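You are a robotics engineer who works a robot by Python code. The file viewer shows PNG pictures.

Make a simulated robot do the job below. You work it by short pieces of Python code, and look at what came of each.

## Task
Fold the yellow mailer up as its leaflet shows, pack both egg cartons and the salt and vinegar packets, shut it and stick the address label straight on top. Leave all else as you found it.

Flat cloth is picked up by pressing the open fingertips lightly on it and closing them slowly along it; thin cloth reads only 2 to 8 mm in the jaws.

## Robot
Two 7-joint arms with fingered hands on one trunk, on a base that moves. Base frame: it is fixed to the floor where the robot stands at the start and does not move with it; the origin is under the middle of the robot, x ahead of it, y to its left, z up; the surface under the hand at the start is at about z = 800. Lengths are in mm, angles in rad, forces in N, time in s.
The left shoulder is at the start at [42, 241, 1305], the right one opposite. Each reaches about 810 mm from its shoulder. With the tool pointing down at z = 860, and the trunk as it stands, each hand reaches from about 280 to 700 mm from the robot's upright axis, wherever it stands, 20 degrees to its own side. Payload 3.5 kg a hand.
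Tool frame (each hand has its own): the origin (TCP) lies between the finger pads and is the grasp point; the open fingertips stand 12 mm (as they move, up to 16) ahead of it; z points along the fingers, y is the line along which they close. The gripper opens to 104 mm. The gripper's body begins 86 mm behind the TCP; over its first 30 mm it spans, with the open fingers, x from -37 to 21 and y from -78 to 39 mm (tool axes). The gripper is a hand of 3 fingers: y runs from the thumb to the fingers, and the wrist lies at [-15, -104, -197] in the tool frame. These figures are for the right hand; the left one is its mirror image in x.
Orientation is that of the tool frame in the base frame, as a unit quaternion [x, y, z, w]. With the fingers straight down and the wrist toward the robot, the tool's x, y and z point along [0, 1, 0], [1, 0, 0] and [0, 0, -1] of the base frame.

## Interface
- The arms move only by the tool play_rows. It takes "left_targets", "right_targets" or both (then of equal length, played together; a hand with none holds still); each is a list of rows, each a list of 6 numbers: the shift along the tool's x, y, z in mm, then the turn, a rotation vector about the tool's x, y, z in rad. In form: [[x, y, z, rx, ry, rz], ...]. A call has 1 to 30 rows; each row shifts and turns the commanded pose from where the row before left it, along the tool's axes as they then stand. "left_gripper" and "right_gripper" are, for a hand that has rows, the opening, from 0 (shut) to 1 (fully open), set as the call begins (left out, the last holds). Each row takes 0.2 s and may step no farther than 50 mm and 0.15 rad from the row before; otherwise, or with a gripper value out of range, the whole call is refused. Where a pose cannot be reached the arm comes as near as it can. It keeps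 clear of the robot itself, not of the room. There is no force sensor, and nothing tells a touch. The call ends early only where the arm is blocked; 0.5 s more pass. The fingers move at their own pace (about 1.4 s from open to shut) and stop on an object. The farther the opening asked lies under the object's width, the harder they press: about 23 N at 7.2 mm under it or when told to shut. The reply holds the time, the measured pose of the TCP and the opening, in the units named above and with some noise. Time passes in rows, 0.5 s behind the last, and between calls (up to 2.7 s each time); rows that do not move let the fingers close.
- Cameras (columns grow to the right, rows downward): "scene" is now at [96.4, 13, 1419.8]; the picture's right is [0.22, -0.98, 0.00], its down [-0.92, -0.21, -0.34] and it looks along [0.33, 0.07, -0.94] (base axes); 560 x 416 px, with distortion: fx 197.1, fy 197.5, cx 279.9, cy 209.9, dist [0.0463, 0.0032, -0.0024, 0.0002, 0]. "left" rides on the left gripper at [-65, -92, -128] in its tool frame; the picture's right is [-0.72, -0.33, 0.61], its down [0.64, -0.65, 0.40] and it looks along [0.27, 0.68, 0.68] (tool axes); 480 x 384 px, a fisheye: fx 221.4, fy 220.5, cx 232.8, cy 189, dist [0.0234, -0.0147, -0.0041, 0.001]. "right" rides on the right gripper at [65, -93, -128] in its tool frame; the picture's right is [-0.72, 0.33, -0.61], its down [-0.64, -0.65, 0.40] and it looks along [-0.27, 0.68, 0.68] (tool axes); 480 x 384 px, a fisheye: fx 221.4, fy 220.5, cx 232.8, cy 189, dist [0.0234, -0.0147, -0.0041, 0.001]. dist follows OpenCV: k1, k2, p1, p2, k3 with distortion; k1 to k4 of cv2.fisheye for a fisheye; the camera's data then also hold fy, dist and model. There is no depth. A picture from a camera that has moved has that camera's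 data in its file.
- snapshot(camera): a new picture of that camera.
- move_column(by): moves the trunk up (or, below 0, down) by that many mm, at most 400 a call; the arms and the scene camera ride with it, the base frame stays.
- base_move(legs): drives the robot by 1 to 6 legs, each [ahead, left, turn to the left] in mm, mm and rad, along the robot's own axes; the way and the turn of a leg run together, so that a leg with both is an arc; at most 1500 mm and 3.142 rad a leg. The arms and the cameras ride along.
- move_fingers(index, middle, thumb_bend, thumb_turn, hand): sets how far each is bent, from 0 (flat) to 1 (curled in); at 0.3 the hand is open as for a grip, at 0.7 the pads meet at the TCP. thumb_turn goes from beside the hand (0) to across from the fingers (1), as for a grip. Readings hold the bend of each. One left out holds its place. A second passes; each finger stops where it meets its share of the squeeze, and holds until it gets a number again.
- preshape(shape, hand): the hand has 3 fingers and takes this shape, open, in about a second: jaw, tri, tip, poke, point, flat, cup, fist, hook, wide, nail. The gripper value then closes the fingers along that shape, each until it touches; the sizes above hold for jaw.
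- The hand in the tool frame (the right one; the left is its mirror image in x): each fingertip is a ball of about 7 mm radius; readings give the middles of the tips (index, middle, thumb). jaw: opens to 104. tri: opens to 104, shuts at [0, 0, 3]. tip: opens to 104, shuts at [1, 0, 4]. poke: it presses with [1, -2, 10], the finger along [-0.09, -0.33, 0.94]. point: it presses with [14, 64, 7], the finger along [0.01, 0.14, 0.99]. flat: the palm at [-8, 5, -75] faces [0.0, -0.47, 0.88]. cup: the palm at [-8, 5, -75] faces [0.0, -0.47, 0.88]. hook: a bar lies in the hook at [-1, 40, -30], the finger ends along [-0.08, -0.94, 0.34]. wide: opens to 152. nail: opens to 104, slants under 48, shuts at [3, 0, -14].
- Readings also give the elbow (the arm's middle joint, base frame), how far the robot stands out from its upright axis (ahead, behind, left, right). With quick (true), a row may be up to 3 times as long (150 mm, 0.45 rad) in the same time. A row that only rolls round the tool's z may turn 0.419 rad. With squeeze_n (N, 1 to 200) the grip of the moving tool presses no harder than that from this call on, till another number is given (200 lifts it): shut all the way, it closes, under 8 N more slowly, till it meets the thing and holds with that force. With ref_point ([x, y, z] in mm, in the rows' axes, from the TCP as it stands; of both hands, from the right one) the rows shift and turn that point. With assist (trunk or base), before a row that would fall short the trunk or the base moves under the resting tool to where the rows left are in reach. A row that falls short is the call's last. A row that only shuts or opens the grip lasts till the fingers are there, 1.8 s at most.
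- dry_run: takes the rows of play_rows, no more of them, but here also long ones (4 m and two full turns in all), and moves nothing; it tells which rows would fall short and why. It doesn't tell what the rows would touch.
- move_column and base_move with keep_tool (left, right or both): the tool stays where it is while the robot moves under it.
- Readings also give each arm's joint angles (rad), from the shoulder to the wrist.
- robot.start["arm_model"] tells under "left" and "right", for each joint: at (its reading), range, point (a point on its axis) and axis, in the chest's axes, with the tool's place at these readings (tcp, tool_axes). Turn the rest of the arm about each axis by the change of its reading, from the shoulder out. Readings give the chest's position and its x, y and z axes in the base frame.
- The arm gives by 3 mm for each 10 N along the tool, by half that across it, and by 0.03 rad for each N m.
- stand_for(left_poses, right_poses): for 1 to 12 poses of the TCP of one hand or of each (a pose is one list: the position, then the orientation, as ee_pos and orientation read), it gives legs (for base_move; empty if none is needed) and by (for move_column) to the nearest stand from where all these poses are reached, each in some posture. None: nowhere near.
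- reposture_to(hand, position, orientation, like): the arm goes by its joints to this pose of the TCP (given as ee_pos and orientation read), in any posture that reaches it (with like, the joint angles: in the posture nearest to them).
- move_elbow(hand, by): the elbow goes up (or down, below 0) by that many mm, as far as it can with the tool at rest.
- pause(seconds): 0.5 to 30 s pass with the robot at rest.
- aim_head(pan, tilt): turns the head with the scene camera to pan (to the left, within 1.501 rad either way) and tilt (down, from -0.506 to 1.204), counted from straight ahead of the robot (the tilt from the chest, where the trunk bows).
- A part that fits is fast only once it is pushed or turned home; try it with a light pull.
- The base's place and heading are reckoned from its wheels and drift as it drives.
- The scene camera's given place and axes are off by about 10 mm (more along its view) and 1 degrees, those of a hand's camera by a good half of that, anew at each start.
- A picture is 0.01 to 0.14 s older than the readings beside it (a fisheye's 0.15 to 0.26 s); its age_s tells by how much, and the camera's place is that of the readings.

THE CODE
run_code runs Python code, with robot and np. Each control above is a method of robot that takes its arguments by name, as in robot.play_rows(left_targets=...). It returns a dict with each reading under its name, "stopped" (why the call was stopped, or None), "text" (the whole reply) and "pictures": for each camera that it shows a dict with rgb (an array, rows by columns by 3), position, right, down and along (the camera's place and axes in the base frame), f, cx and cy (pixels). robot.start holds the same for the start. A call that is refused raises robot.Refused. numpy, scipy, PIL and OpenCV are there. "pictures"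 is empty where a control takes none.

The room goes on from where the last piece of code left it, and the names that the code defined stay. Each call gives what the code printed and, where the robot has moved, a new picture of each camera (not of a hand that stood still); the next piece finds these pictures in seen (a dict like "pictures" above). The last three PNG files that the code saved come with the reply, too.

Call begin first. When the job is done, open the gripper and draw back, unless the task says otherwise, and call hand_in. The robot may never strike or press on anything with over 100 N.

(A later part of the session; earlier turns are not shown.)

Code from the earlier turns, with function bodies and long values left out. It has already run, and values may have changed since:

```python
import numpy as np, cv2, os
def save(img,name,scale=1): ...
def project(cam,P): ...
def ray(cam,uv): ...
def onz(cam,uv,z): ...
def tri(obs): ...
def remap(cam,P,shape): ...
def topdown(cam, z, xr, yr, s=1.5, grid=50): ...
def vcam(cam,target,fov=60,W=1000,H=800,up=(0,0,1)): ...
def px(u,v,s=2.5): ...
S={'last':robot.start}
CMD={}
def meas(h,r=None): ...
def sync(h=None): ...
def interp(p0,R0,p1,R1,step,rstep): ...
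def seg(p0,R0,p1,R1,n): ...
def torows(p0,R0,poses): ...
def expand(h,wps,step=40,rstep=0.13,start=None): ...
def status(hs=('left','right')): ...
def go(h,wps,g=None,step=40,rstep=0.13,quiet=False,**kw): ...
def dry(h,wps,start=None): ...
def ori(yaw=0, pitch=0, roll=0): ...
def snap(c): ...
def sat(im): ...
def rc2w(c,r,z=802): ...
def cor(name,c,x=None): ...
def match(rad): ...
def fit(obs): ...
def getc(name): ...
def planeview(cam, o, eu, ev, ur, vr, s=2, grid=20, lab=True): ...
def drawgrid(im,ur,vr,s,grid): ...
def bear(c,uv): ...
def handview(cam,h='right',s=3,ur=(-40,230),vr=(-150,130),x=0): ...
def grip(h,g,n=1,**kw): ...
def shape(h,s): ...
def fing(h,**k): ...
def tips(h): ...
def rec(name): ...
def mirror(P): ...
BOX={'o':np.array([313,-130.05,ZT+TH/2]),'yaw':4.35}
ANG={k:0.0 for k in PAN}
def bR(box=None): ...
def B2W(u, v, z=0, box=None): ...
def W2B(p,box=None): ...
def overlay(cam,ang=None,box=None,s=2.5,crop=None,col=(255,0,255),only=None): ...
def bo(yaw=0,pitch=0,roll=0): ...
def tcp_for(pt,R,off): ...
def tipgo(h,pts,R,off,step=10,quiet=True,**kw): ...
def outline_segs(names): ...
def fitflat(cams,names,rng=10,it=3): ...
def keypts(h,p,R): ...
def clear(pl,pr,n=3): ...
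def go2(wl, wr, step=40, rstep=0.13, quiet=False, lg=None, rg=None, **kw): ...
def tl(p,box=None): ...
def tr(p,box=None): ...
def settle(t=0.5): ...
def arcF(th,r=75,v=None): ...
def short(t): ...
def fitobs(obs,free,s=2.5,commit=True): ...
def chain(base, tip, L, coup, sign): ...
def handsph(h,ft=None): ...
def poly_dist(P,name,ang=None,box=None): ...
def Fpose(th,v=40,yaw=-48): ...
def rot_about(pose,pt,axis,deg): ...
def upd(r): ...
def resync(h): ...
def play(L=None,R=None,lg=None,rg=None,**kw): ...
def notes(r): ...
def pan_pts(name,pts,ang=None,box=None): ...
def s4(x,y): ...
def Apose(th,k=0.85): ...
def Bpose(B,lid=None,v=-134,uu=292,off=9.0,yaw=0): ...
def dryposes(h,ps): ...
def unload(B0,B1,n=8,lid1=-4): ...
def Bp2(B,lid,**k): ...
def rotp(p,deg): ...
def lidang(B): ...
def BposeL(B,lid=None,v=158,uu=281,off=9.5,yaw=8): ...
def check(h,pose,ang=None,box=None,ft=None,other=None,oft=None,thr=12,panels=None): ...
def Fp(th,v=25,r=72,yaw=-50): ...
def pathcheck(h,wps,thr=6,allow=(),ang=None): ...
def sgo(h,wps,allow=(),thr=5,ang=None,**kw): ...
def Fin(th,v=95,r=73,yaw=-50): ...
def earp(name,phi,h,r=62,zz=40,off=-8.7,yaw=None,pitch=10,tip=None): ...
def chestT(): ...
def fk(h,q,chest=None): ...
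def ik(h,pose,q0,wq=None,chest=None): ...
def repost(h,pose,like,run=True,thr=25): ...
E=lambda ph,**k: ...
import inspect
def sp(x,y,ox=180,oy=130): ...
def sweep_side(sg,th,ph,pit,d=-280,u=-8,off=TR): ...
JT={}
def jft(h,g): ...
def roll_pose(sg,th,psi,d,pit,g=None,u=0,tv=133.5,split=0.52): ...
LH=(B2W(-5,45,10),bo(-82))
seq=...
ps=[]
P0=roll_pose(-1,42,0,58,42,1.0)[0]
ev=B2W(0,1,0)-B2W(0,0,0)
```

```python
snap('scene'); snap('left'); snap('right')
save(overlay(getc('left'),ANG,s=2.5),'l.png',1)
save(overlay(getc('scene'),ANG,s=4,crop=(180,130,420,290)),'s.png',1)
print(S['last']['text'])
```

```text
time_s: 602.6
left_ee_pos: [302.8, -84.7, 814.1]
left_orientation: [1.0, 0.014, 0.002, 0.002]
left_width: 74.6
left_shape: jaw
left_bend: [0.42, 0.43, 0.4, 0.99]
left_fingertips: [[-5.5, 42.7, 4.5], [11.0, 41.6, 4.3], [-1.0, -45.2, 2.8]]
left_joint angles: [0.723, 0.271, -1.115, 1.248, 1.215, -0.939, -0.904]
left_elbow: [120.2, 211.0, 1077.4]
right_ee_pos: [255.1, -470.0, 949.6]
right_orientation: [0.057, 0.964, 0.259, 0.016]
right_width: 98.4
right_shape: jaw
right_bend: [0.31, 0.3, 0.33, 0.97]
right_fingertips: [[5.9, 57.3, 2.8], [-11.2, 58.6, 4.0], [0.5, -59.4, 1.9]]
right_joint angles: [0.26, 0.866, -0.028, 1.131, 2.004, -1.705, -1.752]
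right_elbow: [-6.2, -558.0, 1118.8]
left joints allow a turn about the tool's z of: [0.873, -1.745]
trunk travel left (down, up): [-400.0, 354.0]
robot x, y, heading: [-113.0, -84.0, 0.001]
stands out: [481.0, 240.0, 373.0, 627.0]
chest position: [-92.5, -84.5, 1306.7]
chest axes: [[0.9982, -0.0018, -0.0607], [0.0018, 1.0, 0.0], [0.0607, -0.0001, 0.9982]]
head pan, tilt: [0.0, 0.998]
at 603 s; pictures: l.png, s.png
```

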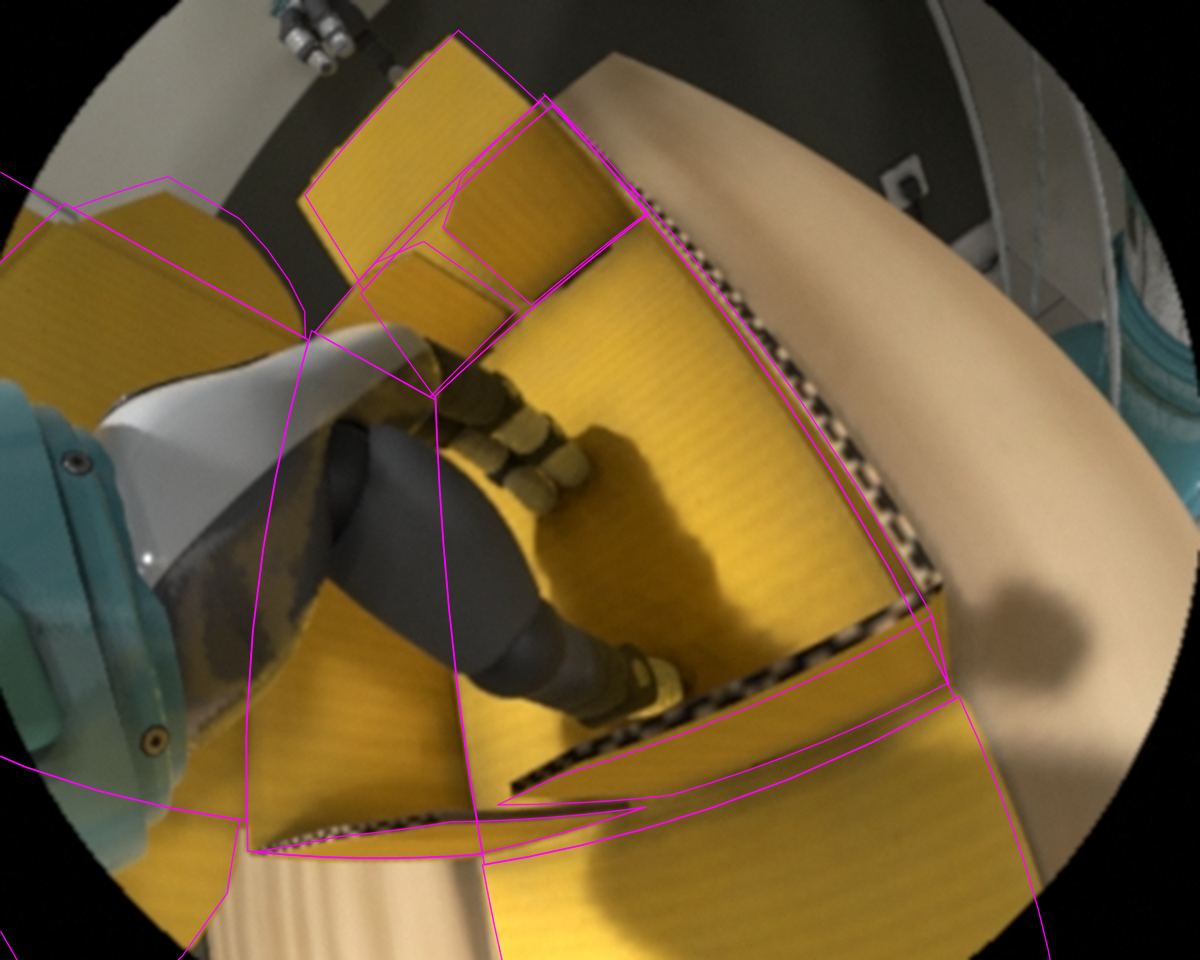

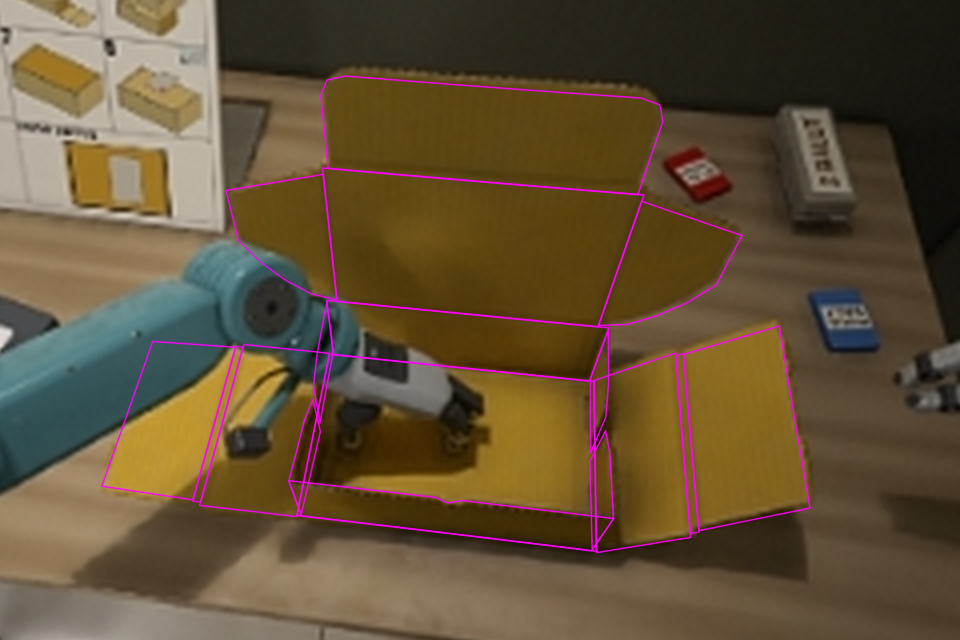

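```python
fo=np.array([-2.5,59,4])
def fpose(v,z,pit,u=0,yaw=90,off=fo): 
    R_=bo(yaw,pit); return (tcp_for(B2W(u,v,z),R_,off),R_)
w=[fpose(-282,115,30)+(20,),fpose(-262,92,34)+(15,),fpose(-243,92,40)+(10,)]
print(pathcheck('right',w,thr=10), dryposes('right',expand('right',w)))
```

```text
{} ok
at 603 s; pictures: scene
```

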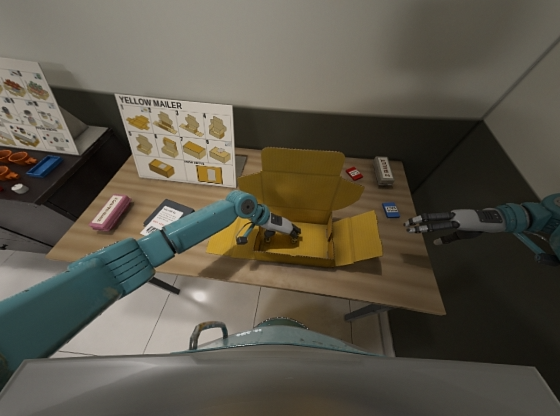

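```python
go('right',w)
go('right',[(p,R_,12) for p,R_ in ps[1:6]])
ANG.update(SR=90,bR=13,IR=13)
print(S['last']['right_fingertips'])
def look(crop=(180,130,420,290),hands=('right','left')):
    snap('scene')
    for h in hands:
        snap(h); save(overlay(getc(h),ANG,s=2.2),h[0]+'.png',1)
    save(overlay(getc('scene'),ANG,s=4,crop=crop),'s.png',1)
look()
```

```text
right pos [ 266.3 -414.9  857.6] err [0.3 0.  0.5] rot err 0.006 w 98.4 j [0.513, 0.6, -0.157, 0.517, 1.881, -1.794, -2.149]
right pos [ 282. -273.  904.] err [-0.4 -1.  -1.8] rot err 0.004 w 102.9 j [0.267, 0.461, -0.127, 1.155, 1.979, -1.517, -1.785]
[[5.9, 57.3, 2.8], [-11.2, 58.6, 4.0], [0.5, -59.4, 1.9]]
at 609 s; pictures: scene, right, left, r.png, l.png, s.png
```

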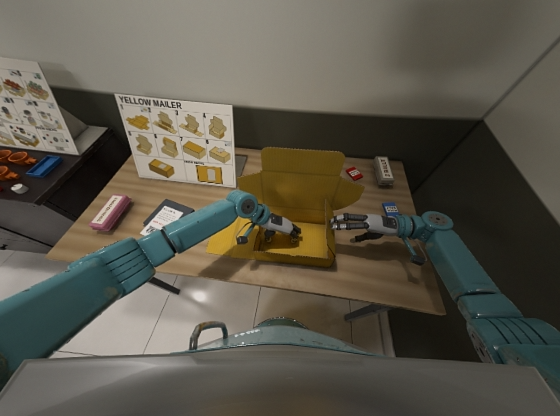

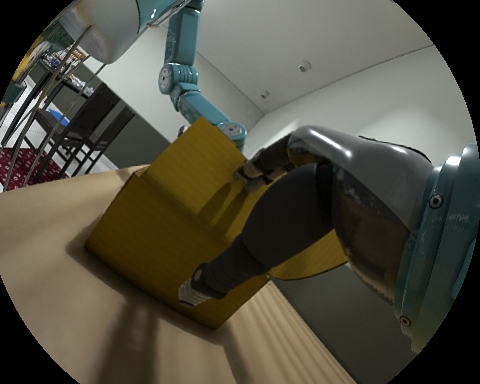

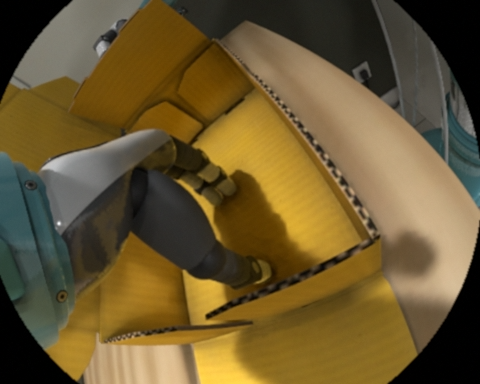

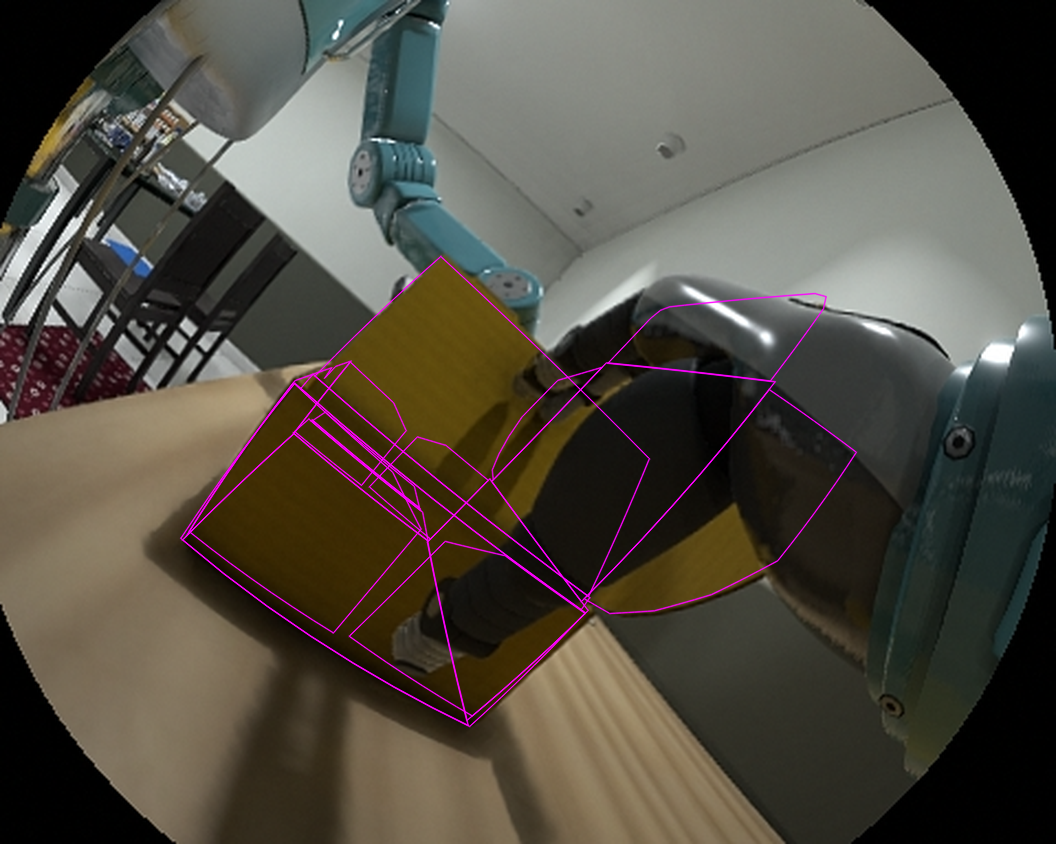

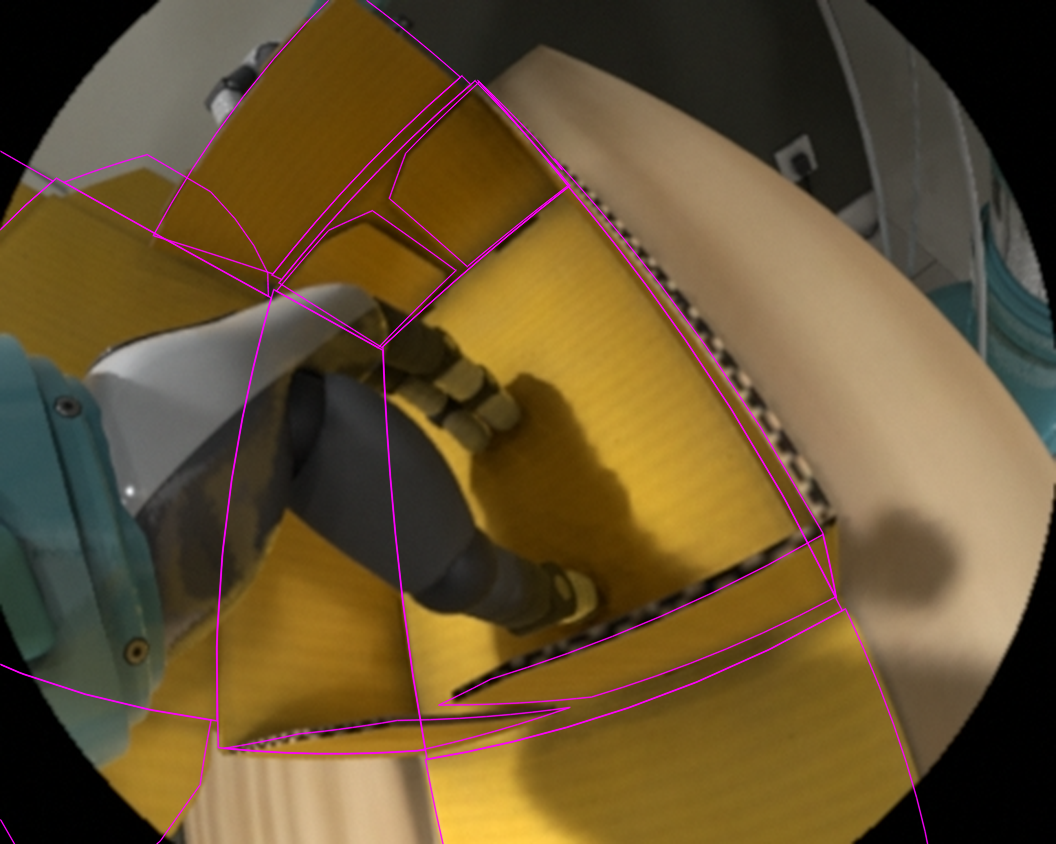

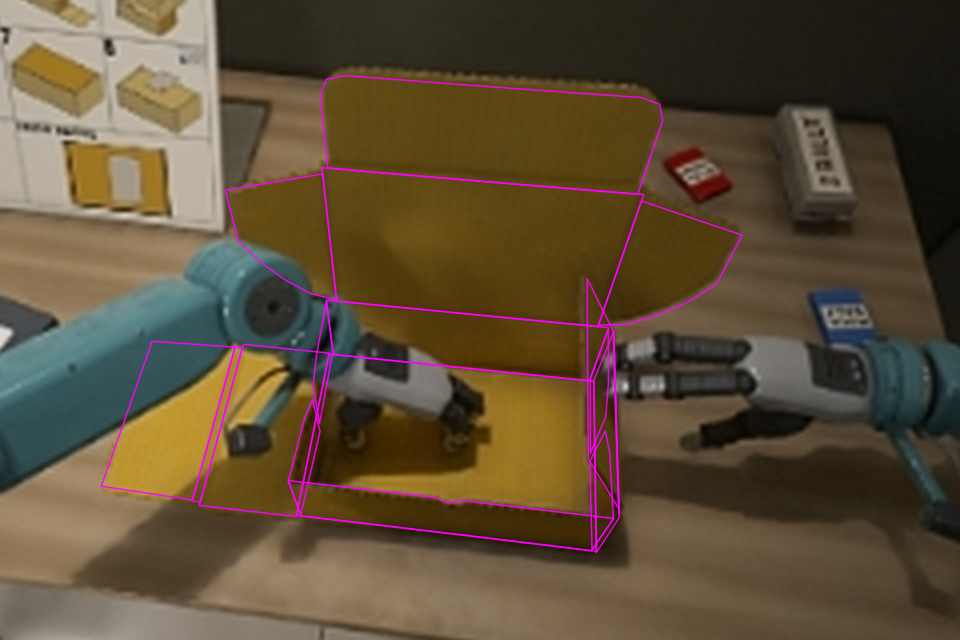

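```python
def rollgo(sg,items,step=8):
    h='right' if sg<0 else 'left'
    for th,psi,d,pit,g in items:
        P,g,a,fp,tp,ft=roll_pose(sg,th,psi,d,pit,g)
        go(h,[P+(step,)],g=float(np.clip(g,0,1)))
        ANG.update(a)
    print([W2B(t) for t in tips(h)])
rollgo(-1,seq[6:10])
look()
```

```text
right pos [ 286.5 -257.4  897.1] err [ 2.4 -0.8 -1.1] rot err 0.007 w 103.0 j [0.264, 0.445, -0.154, 1.197, 1.929, -1.463, -1.754]
right pos [ 286.9 -244.7  895.2] err [ 1.2 -1.5 -0.6] rot err 0.006 w 89.9 j [0.257, 0.45, -0.192, 1.293, 1.85, -1.388, -1.667]
right pos [ 288.6 -233.8  889.2] err [1.9 0.2 0.1] rot err 0.007 w 78.5 j [0.258, 0.475, -0.262, 1.372, 1.78, -1.297, -1.592]
right pos [ 289.7 -230.1  878.9] err [ 2.1 -3.9 -2. ] rot err 0.011 w 58.6 j [0.265, 0.483, -0.307, 1.415, 1.693, -1.253, -1.515]
[array([ -5.5, -72.2,  92.9]), array([ 11.4, -69.9,  93.7]), array([  -1.3, -133.3,   58.3])]
at 613 s; pictures: scene, right, r.png, l.png, s.png
```

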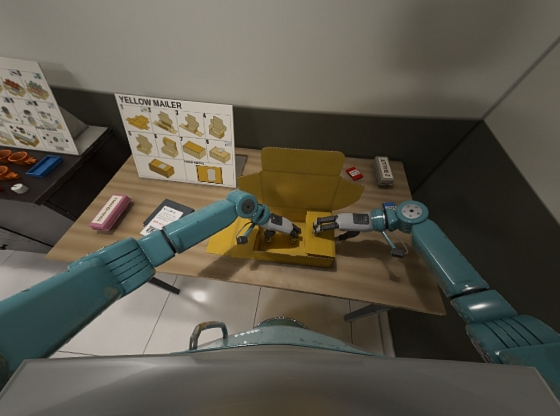

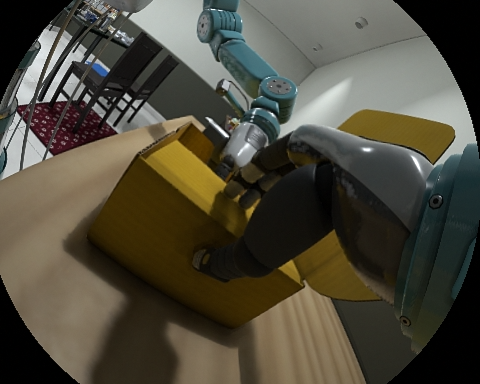

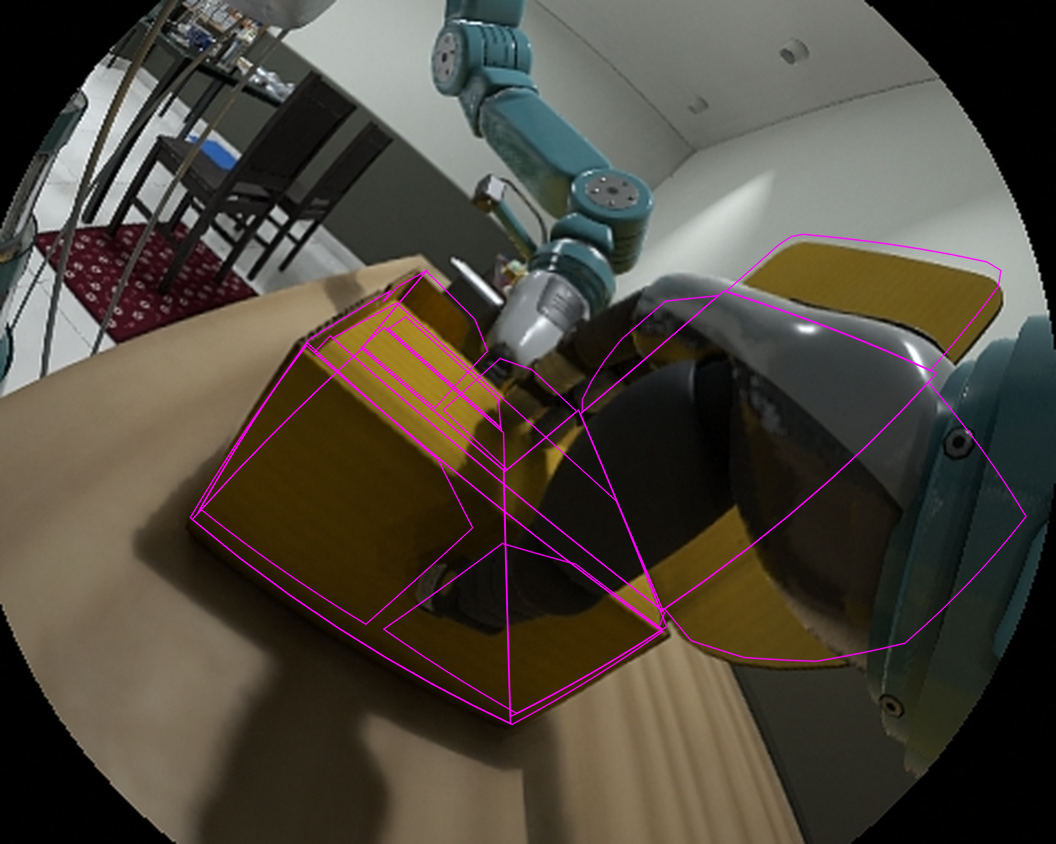

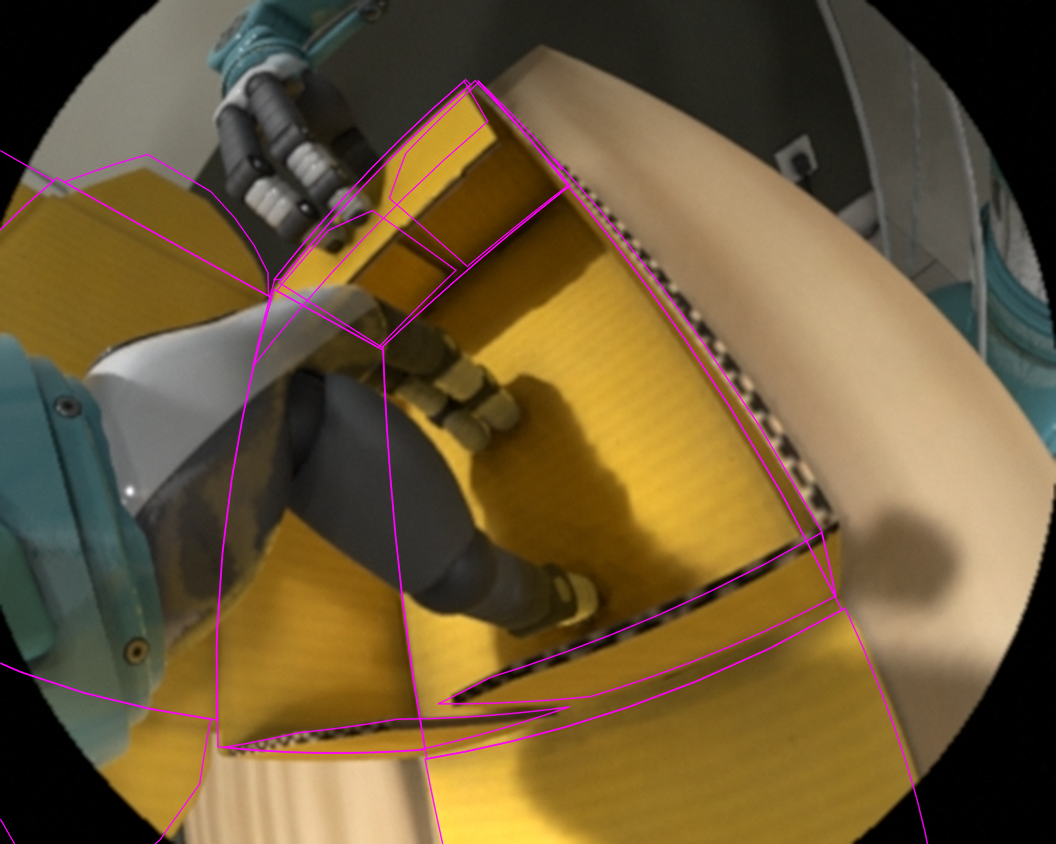

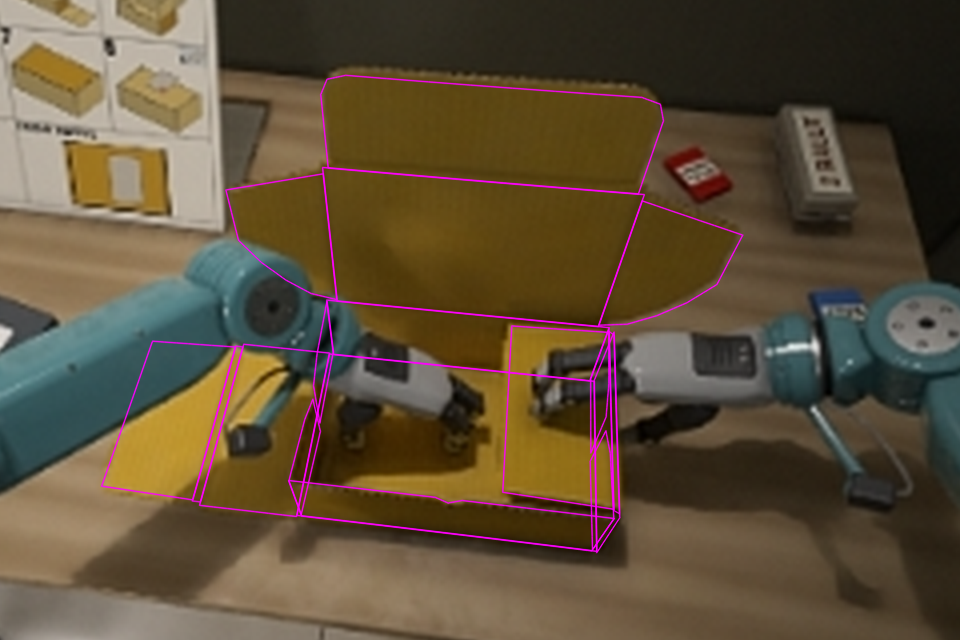

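```python
rollgo(-1,seq[10:12])
rollgo(-1,seq[12:14])
look()
```

```text
right pos [ 288.1 -226.6  869.1] err [ 0.4 -1.2 -1.1] rot err 0.007 w 61.7 j [0.279, 0.487, -0.353, 1.44, 1.606, -1.22, -1.457]
right pos [ 289.7 -227.   858.7] err [ 2.2 -0.1 -1.7] rot err 0.007 w 52.2 j [0.295, 0.497, -0.396, 1.471, 1.517, -1.197, -1.384]
[array([ -5.4, -68.9,  65.6]), array([ 10.5, -67.5,  66.6]), array([  -0.5, -130.7,   44.8])]
right pos [ 289.9 -231.4  850.6] err [ 2.7 -1.4 -1.5] rot err 0.009 w 44.2 j [0.314, 0.508, -0.438, 1.492, 1.431, -1.189, -1.311]
right pos [ 287.6 -233.6  845.9] err [ 1.   1.1 -0.6] rot err 0.010 w 39.0 j [0.333, 0.517, -0.48, 1.513, 1.344, -1.192, -1.234]
[array([ -7.4, -83.4,  47.1]), array([  9.6, -80.6,  47.5]), array([  -2. , -130.2,   40.3])]
at 617 s; pictures: scene, right, r.png, l.png, s.png
```

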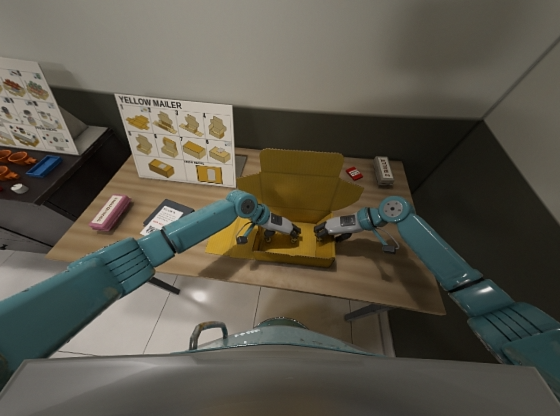

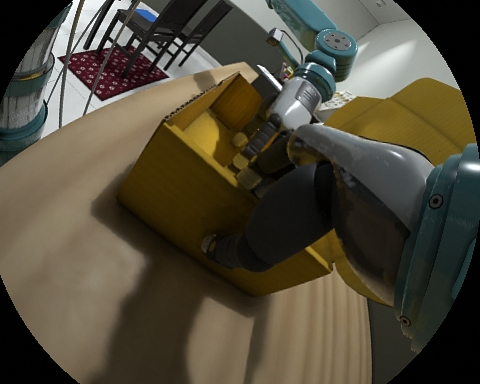

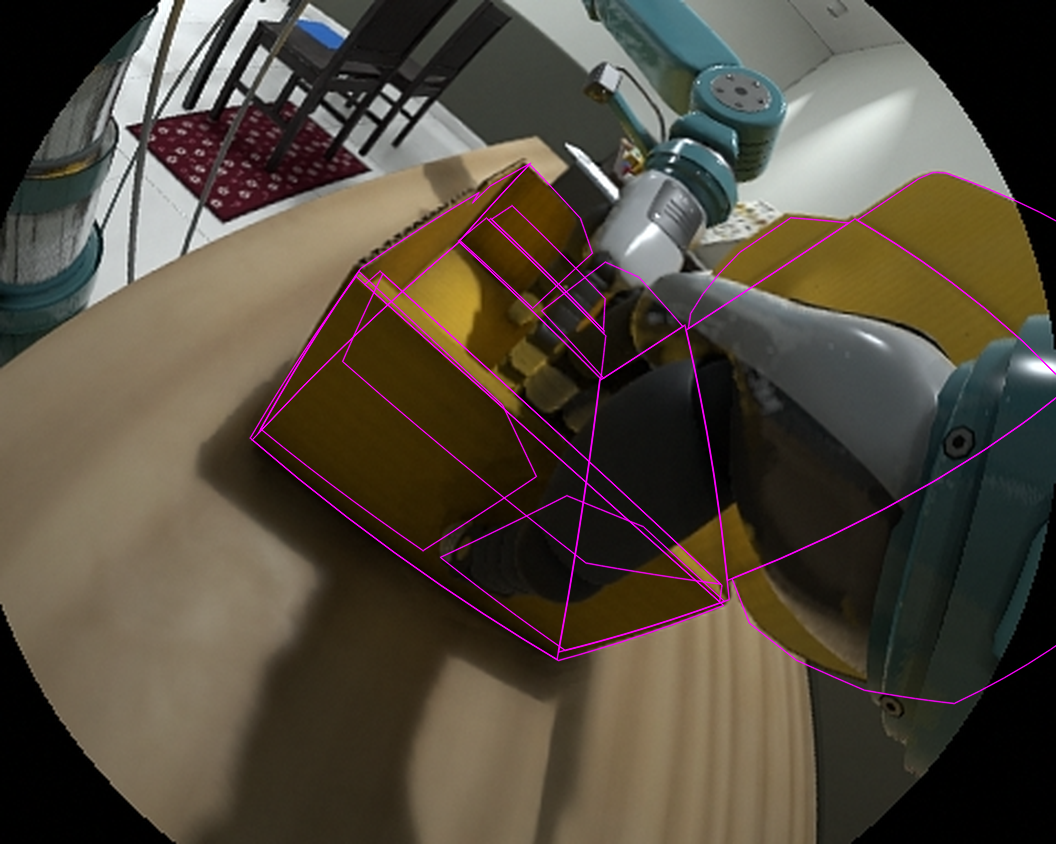

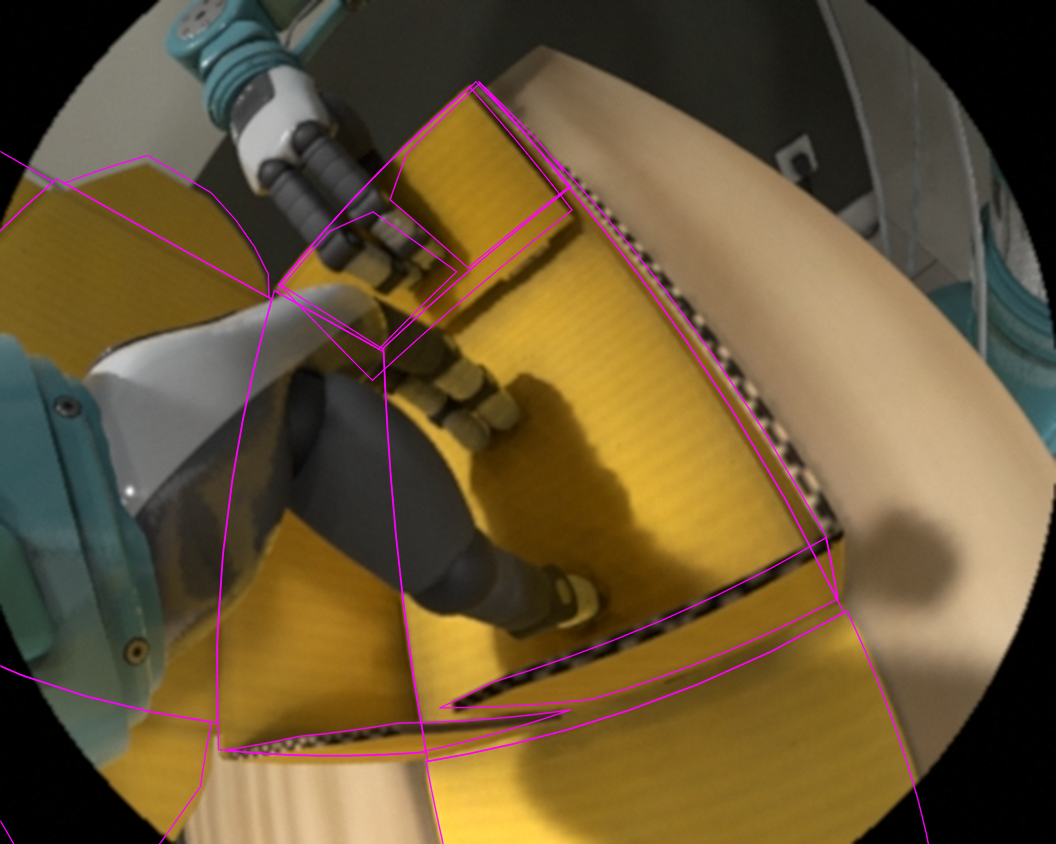

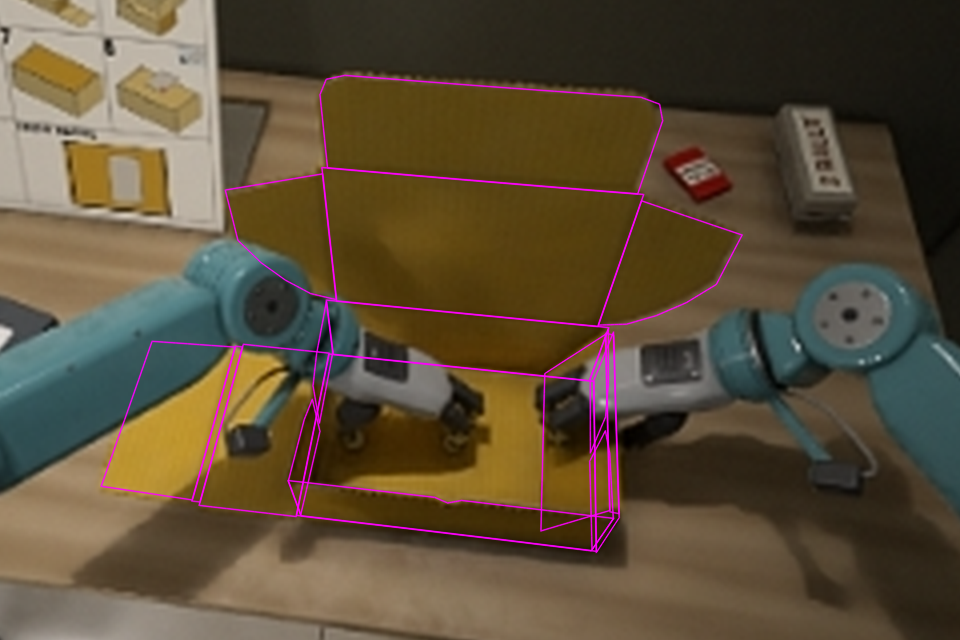

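```python
BOX['o']=BOX['o']+ev*1.5
rollgo(-1,[(90,165,48,5,None),(90,178,48,0,None)])
look()
```

```text
right pos [ 287.5 -240.9  841.7] err [ 1.3 -2.2 -1.4] rot err 0.008 w 26.2 j [0.36, 0.524, -0.524, 1.543, 1.25, -1.21, -1.143]
right pos [ 287.2 -239.6  842. ] err [1.6 3.9 1.3] rot err 0.010 w 21.5 j [0.387, 0.524, -0.565, 1.569, 1.169, -1.236, -1.063]
[array([ -7. , -98.4,  39.4]), array([  9.9, -98.1,  38.5]), array([  -0.9, -130.6,   39.7])]
at 619 s; pictures: scene, right, r.png, l.png, s.png
```

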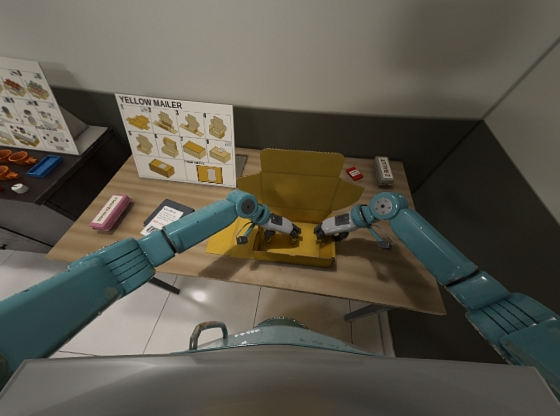

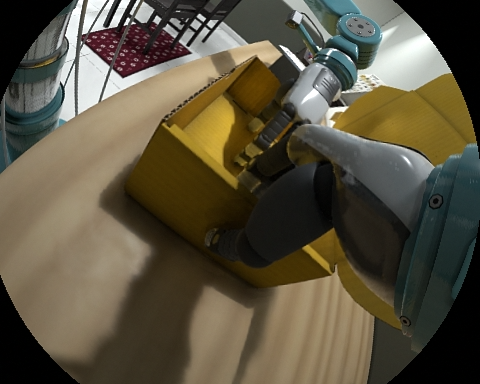

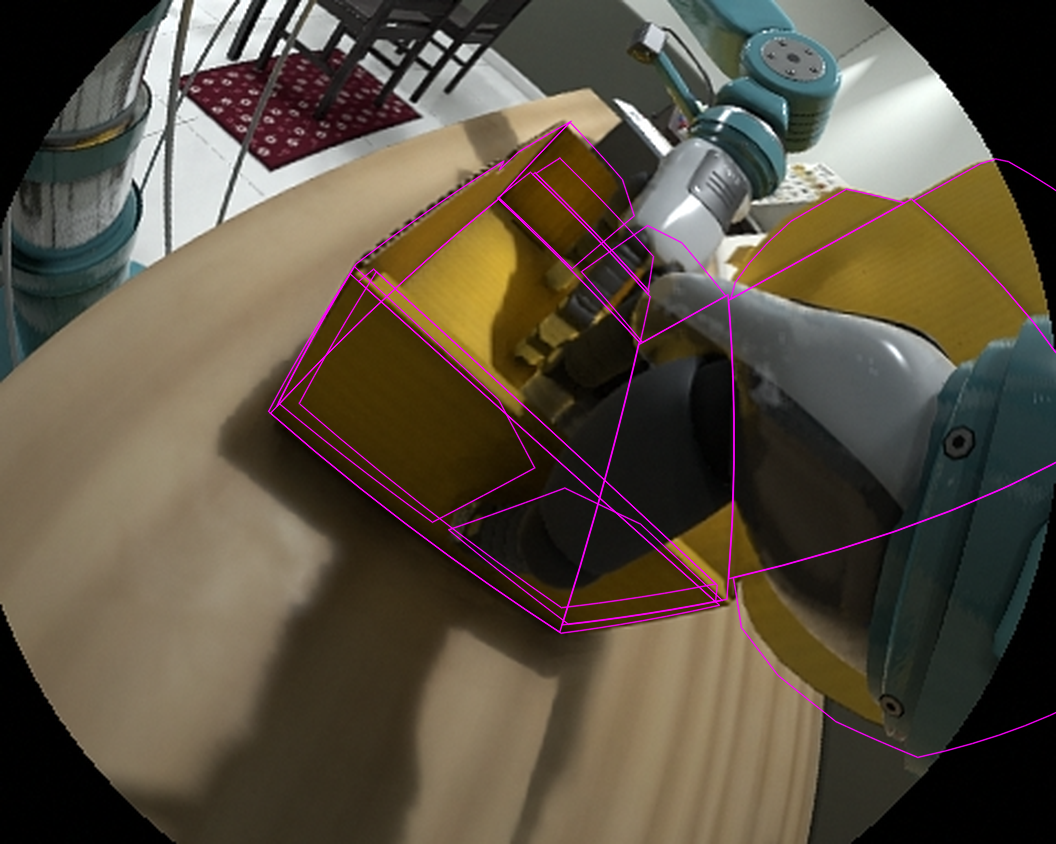

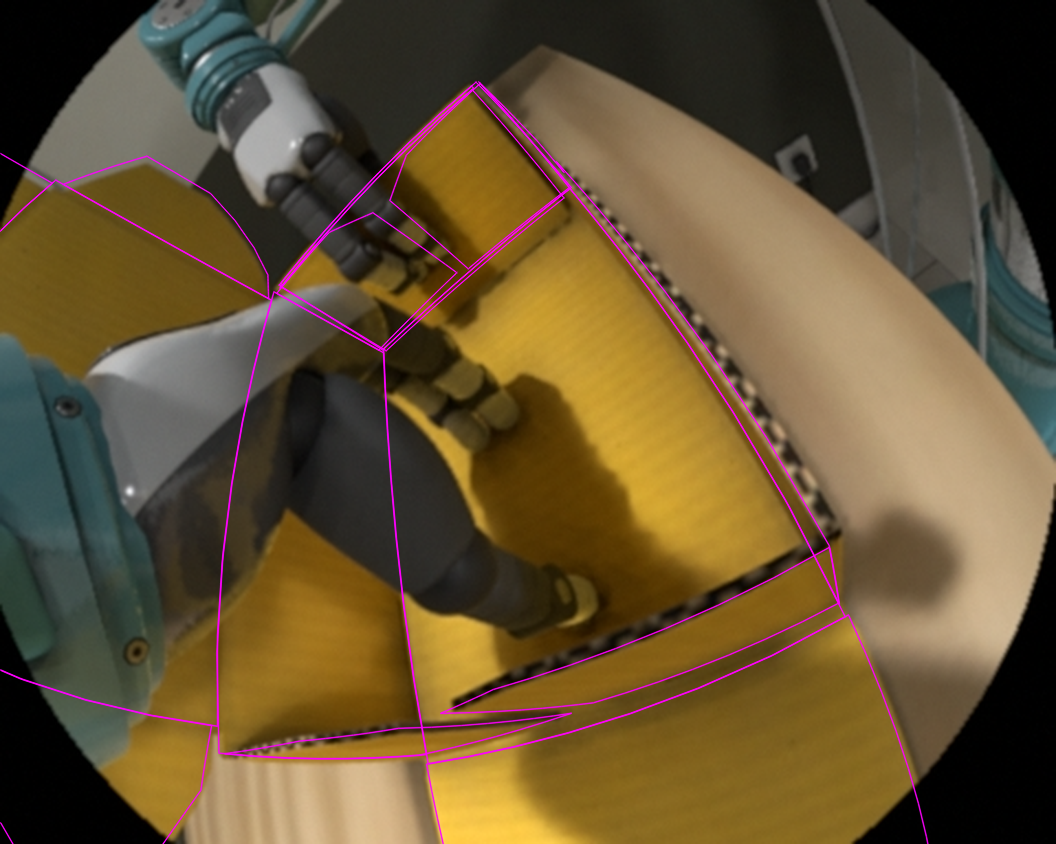

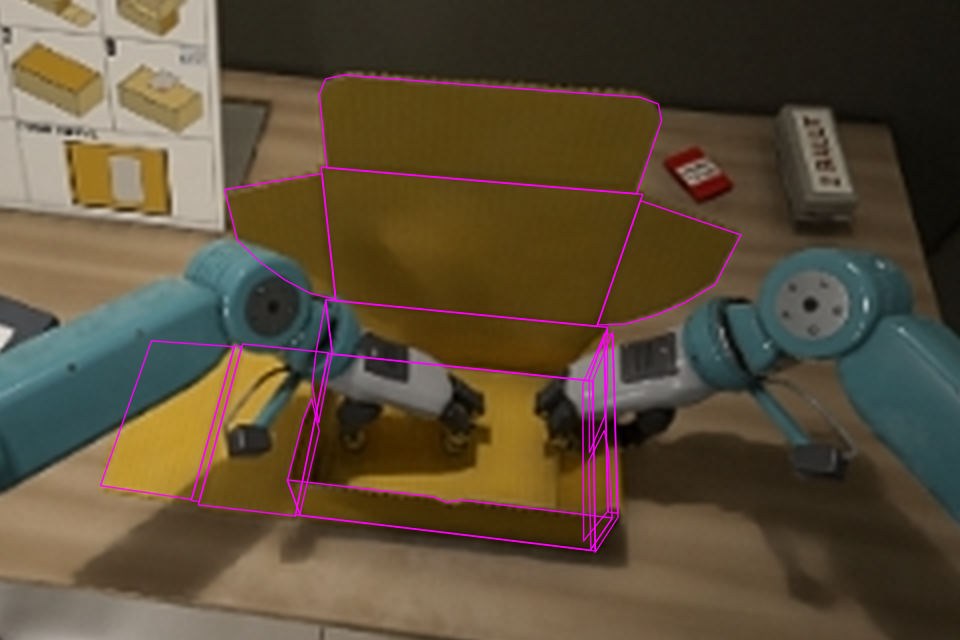

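```python
grip('right',0.0,squeeze_n=200)
settle(1.0)
status()
print([W2B(t) for t in tips('right')])
look()
```

```text
left pos [304.2 -84.1 814.2] err [ 2.5 -3.   4.7] rot err 0.006 w 72.0 j [0.726, 0.271, -1.117, 1.25, 1.211, -0.942, -0.899]
right pos [ 287.7 -239.8  842.2] err [2.1 3.7 1.5] rot err 0.010 w 21.0 j [0.387, 0.524, -0.564, 1.569, 1.171, -1.236, -1.065]
[array([ -7.9, -98.5,  39.2]), array([  8.7, -98. ,  39.2]), array([  -2.4, -131.4,   40. ])]
at 620 s; pictures: scene, r.png, l.png, s.png
```

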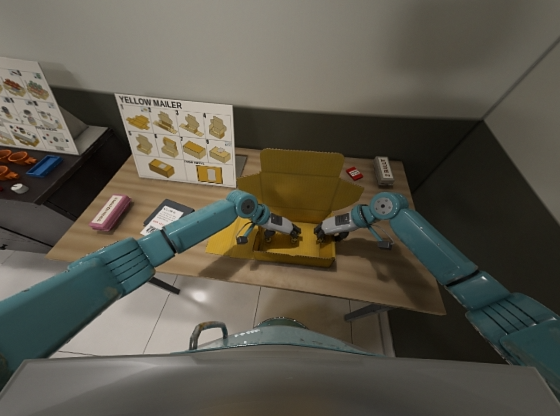

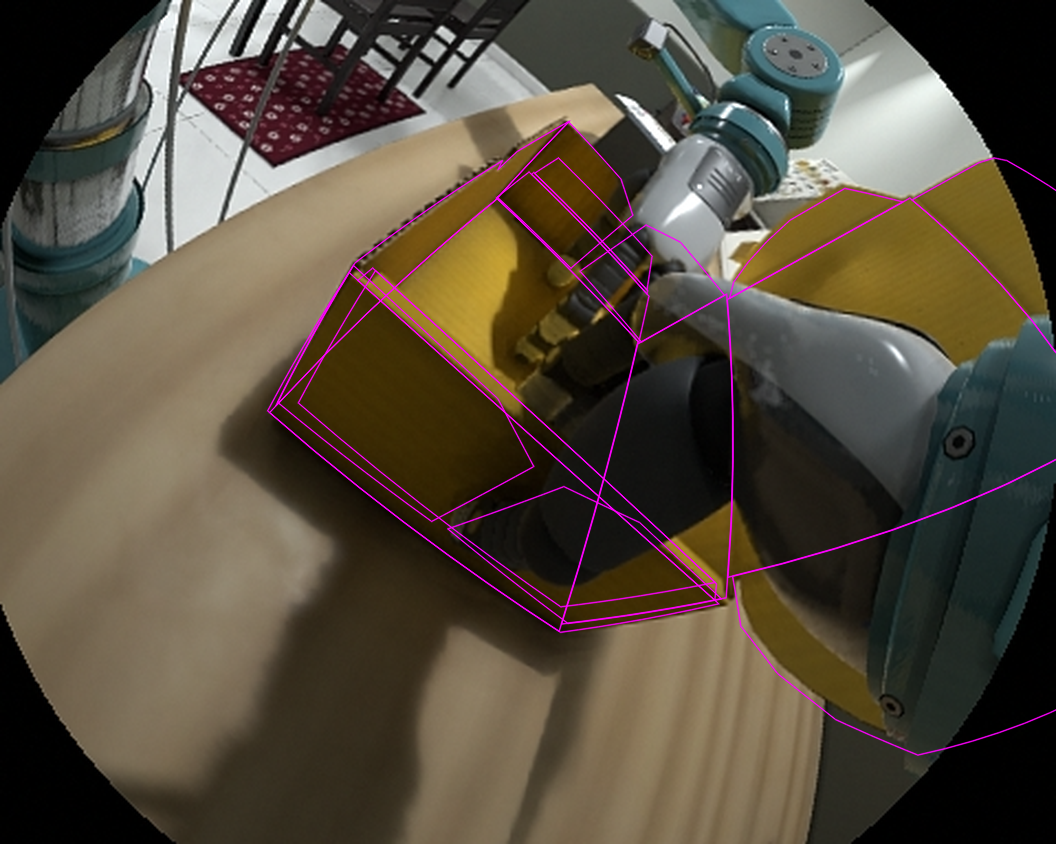

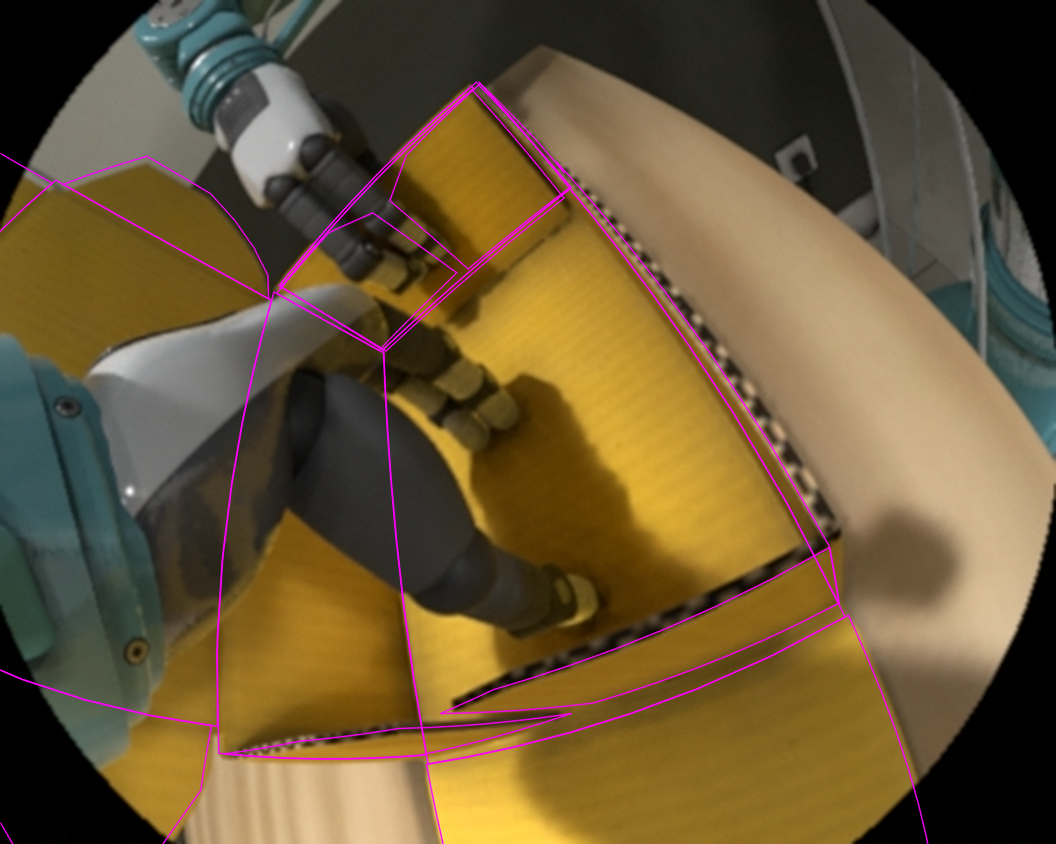

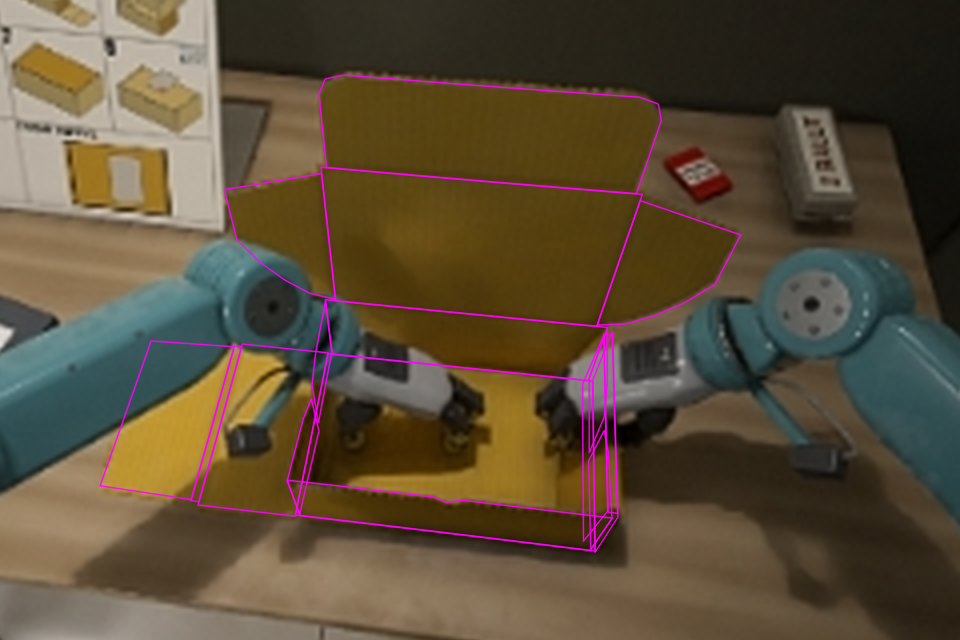

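```python
lc=getc('left')
im=lc['rgb']
from PIL import Image
Image.fromarray(im[30:190,150:300]).resize((1050,1120),Image.BICUBIC).save('l.png')
rc=getc('right')
Image.fromarray(rc['rgb'][90:300,110:350]).resize((1200,1050),Image.BICUBIC).save('r.png')
# tab corner points seen in left camera
for uv in [(572,215),(541,243),(492,283)]:
    print(W2B(onz(lc,px(*uv,s=2.2),803)))
```

```text
[[-70.9 -96.2   3. ]]
[[-48.5 -93.5   3. ]]
[[-13.5 -93.5   3. ]]
at 620 s; pictures: l.png, r.png
```

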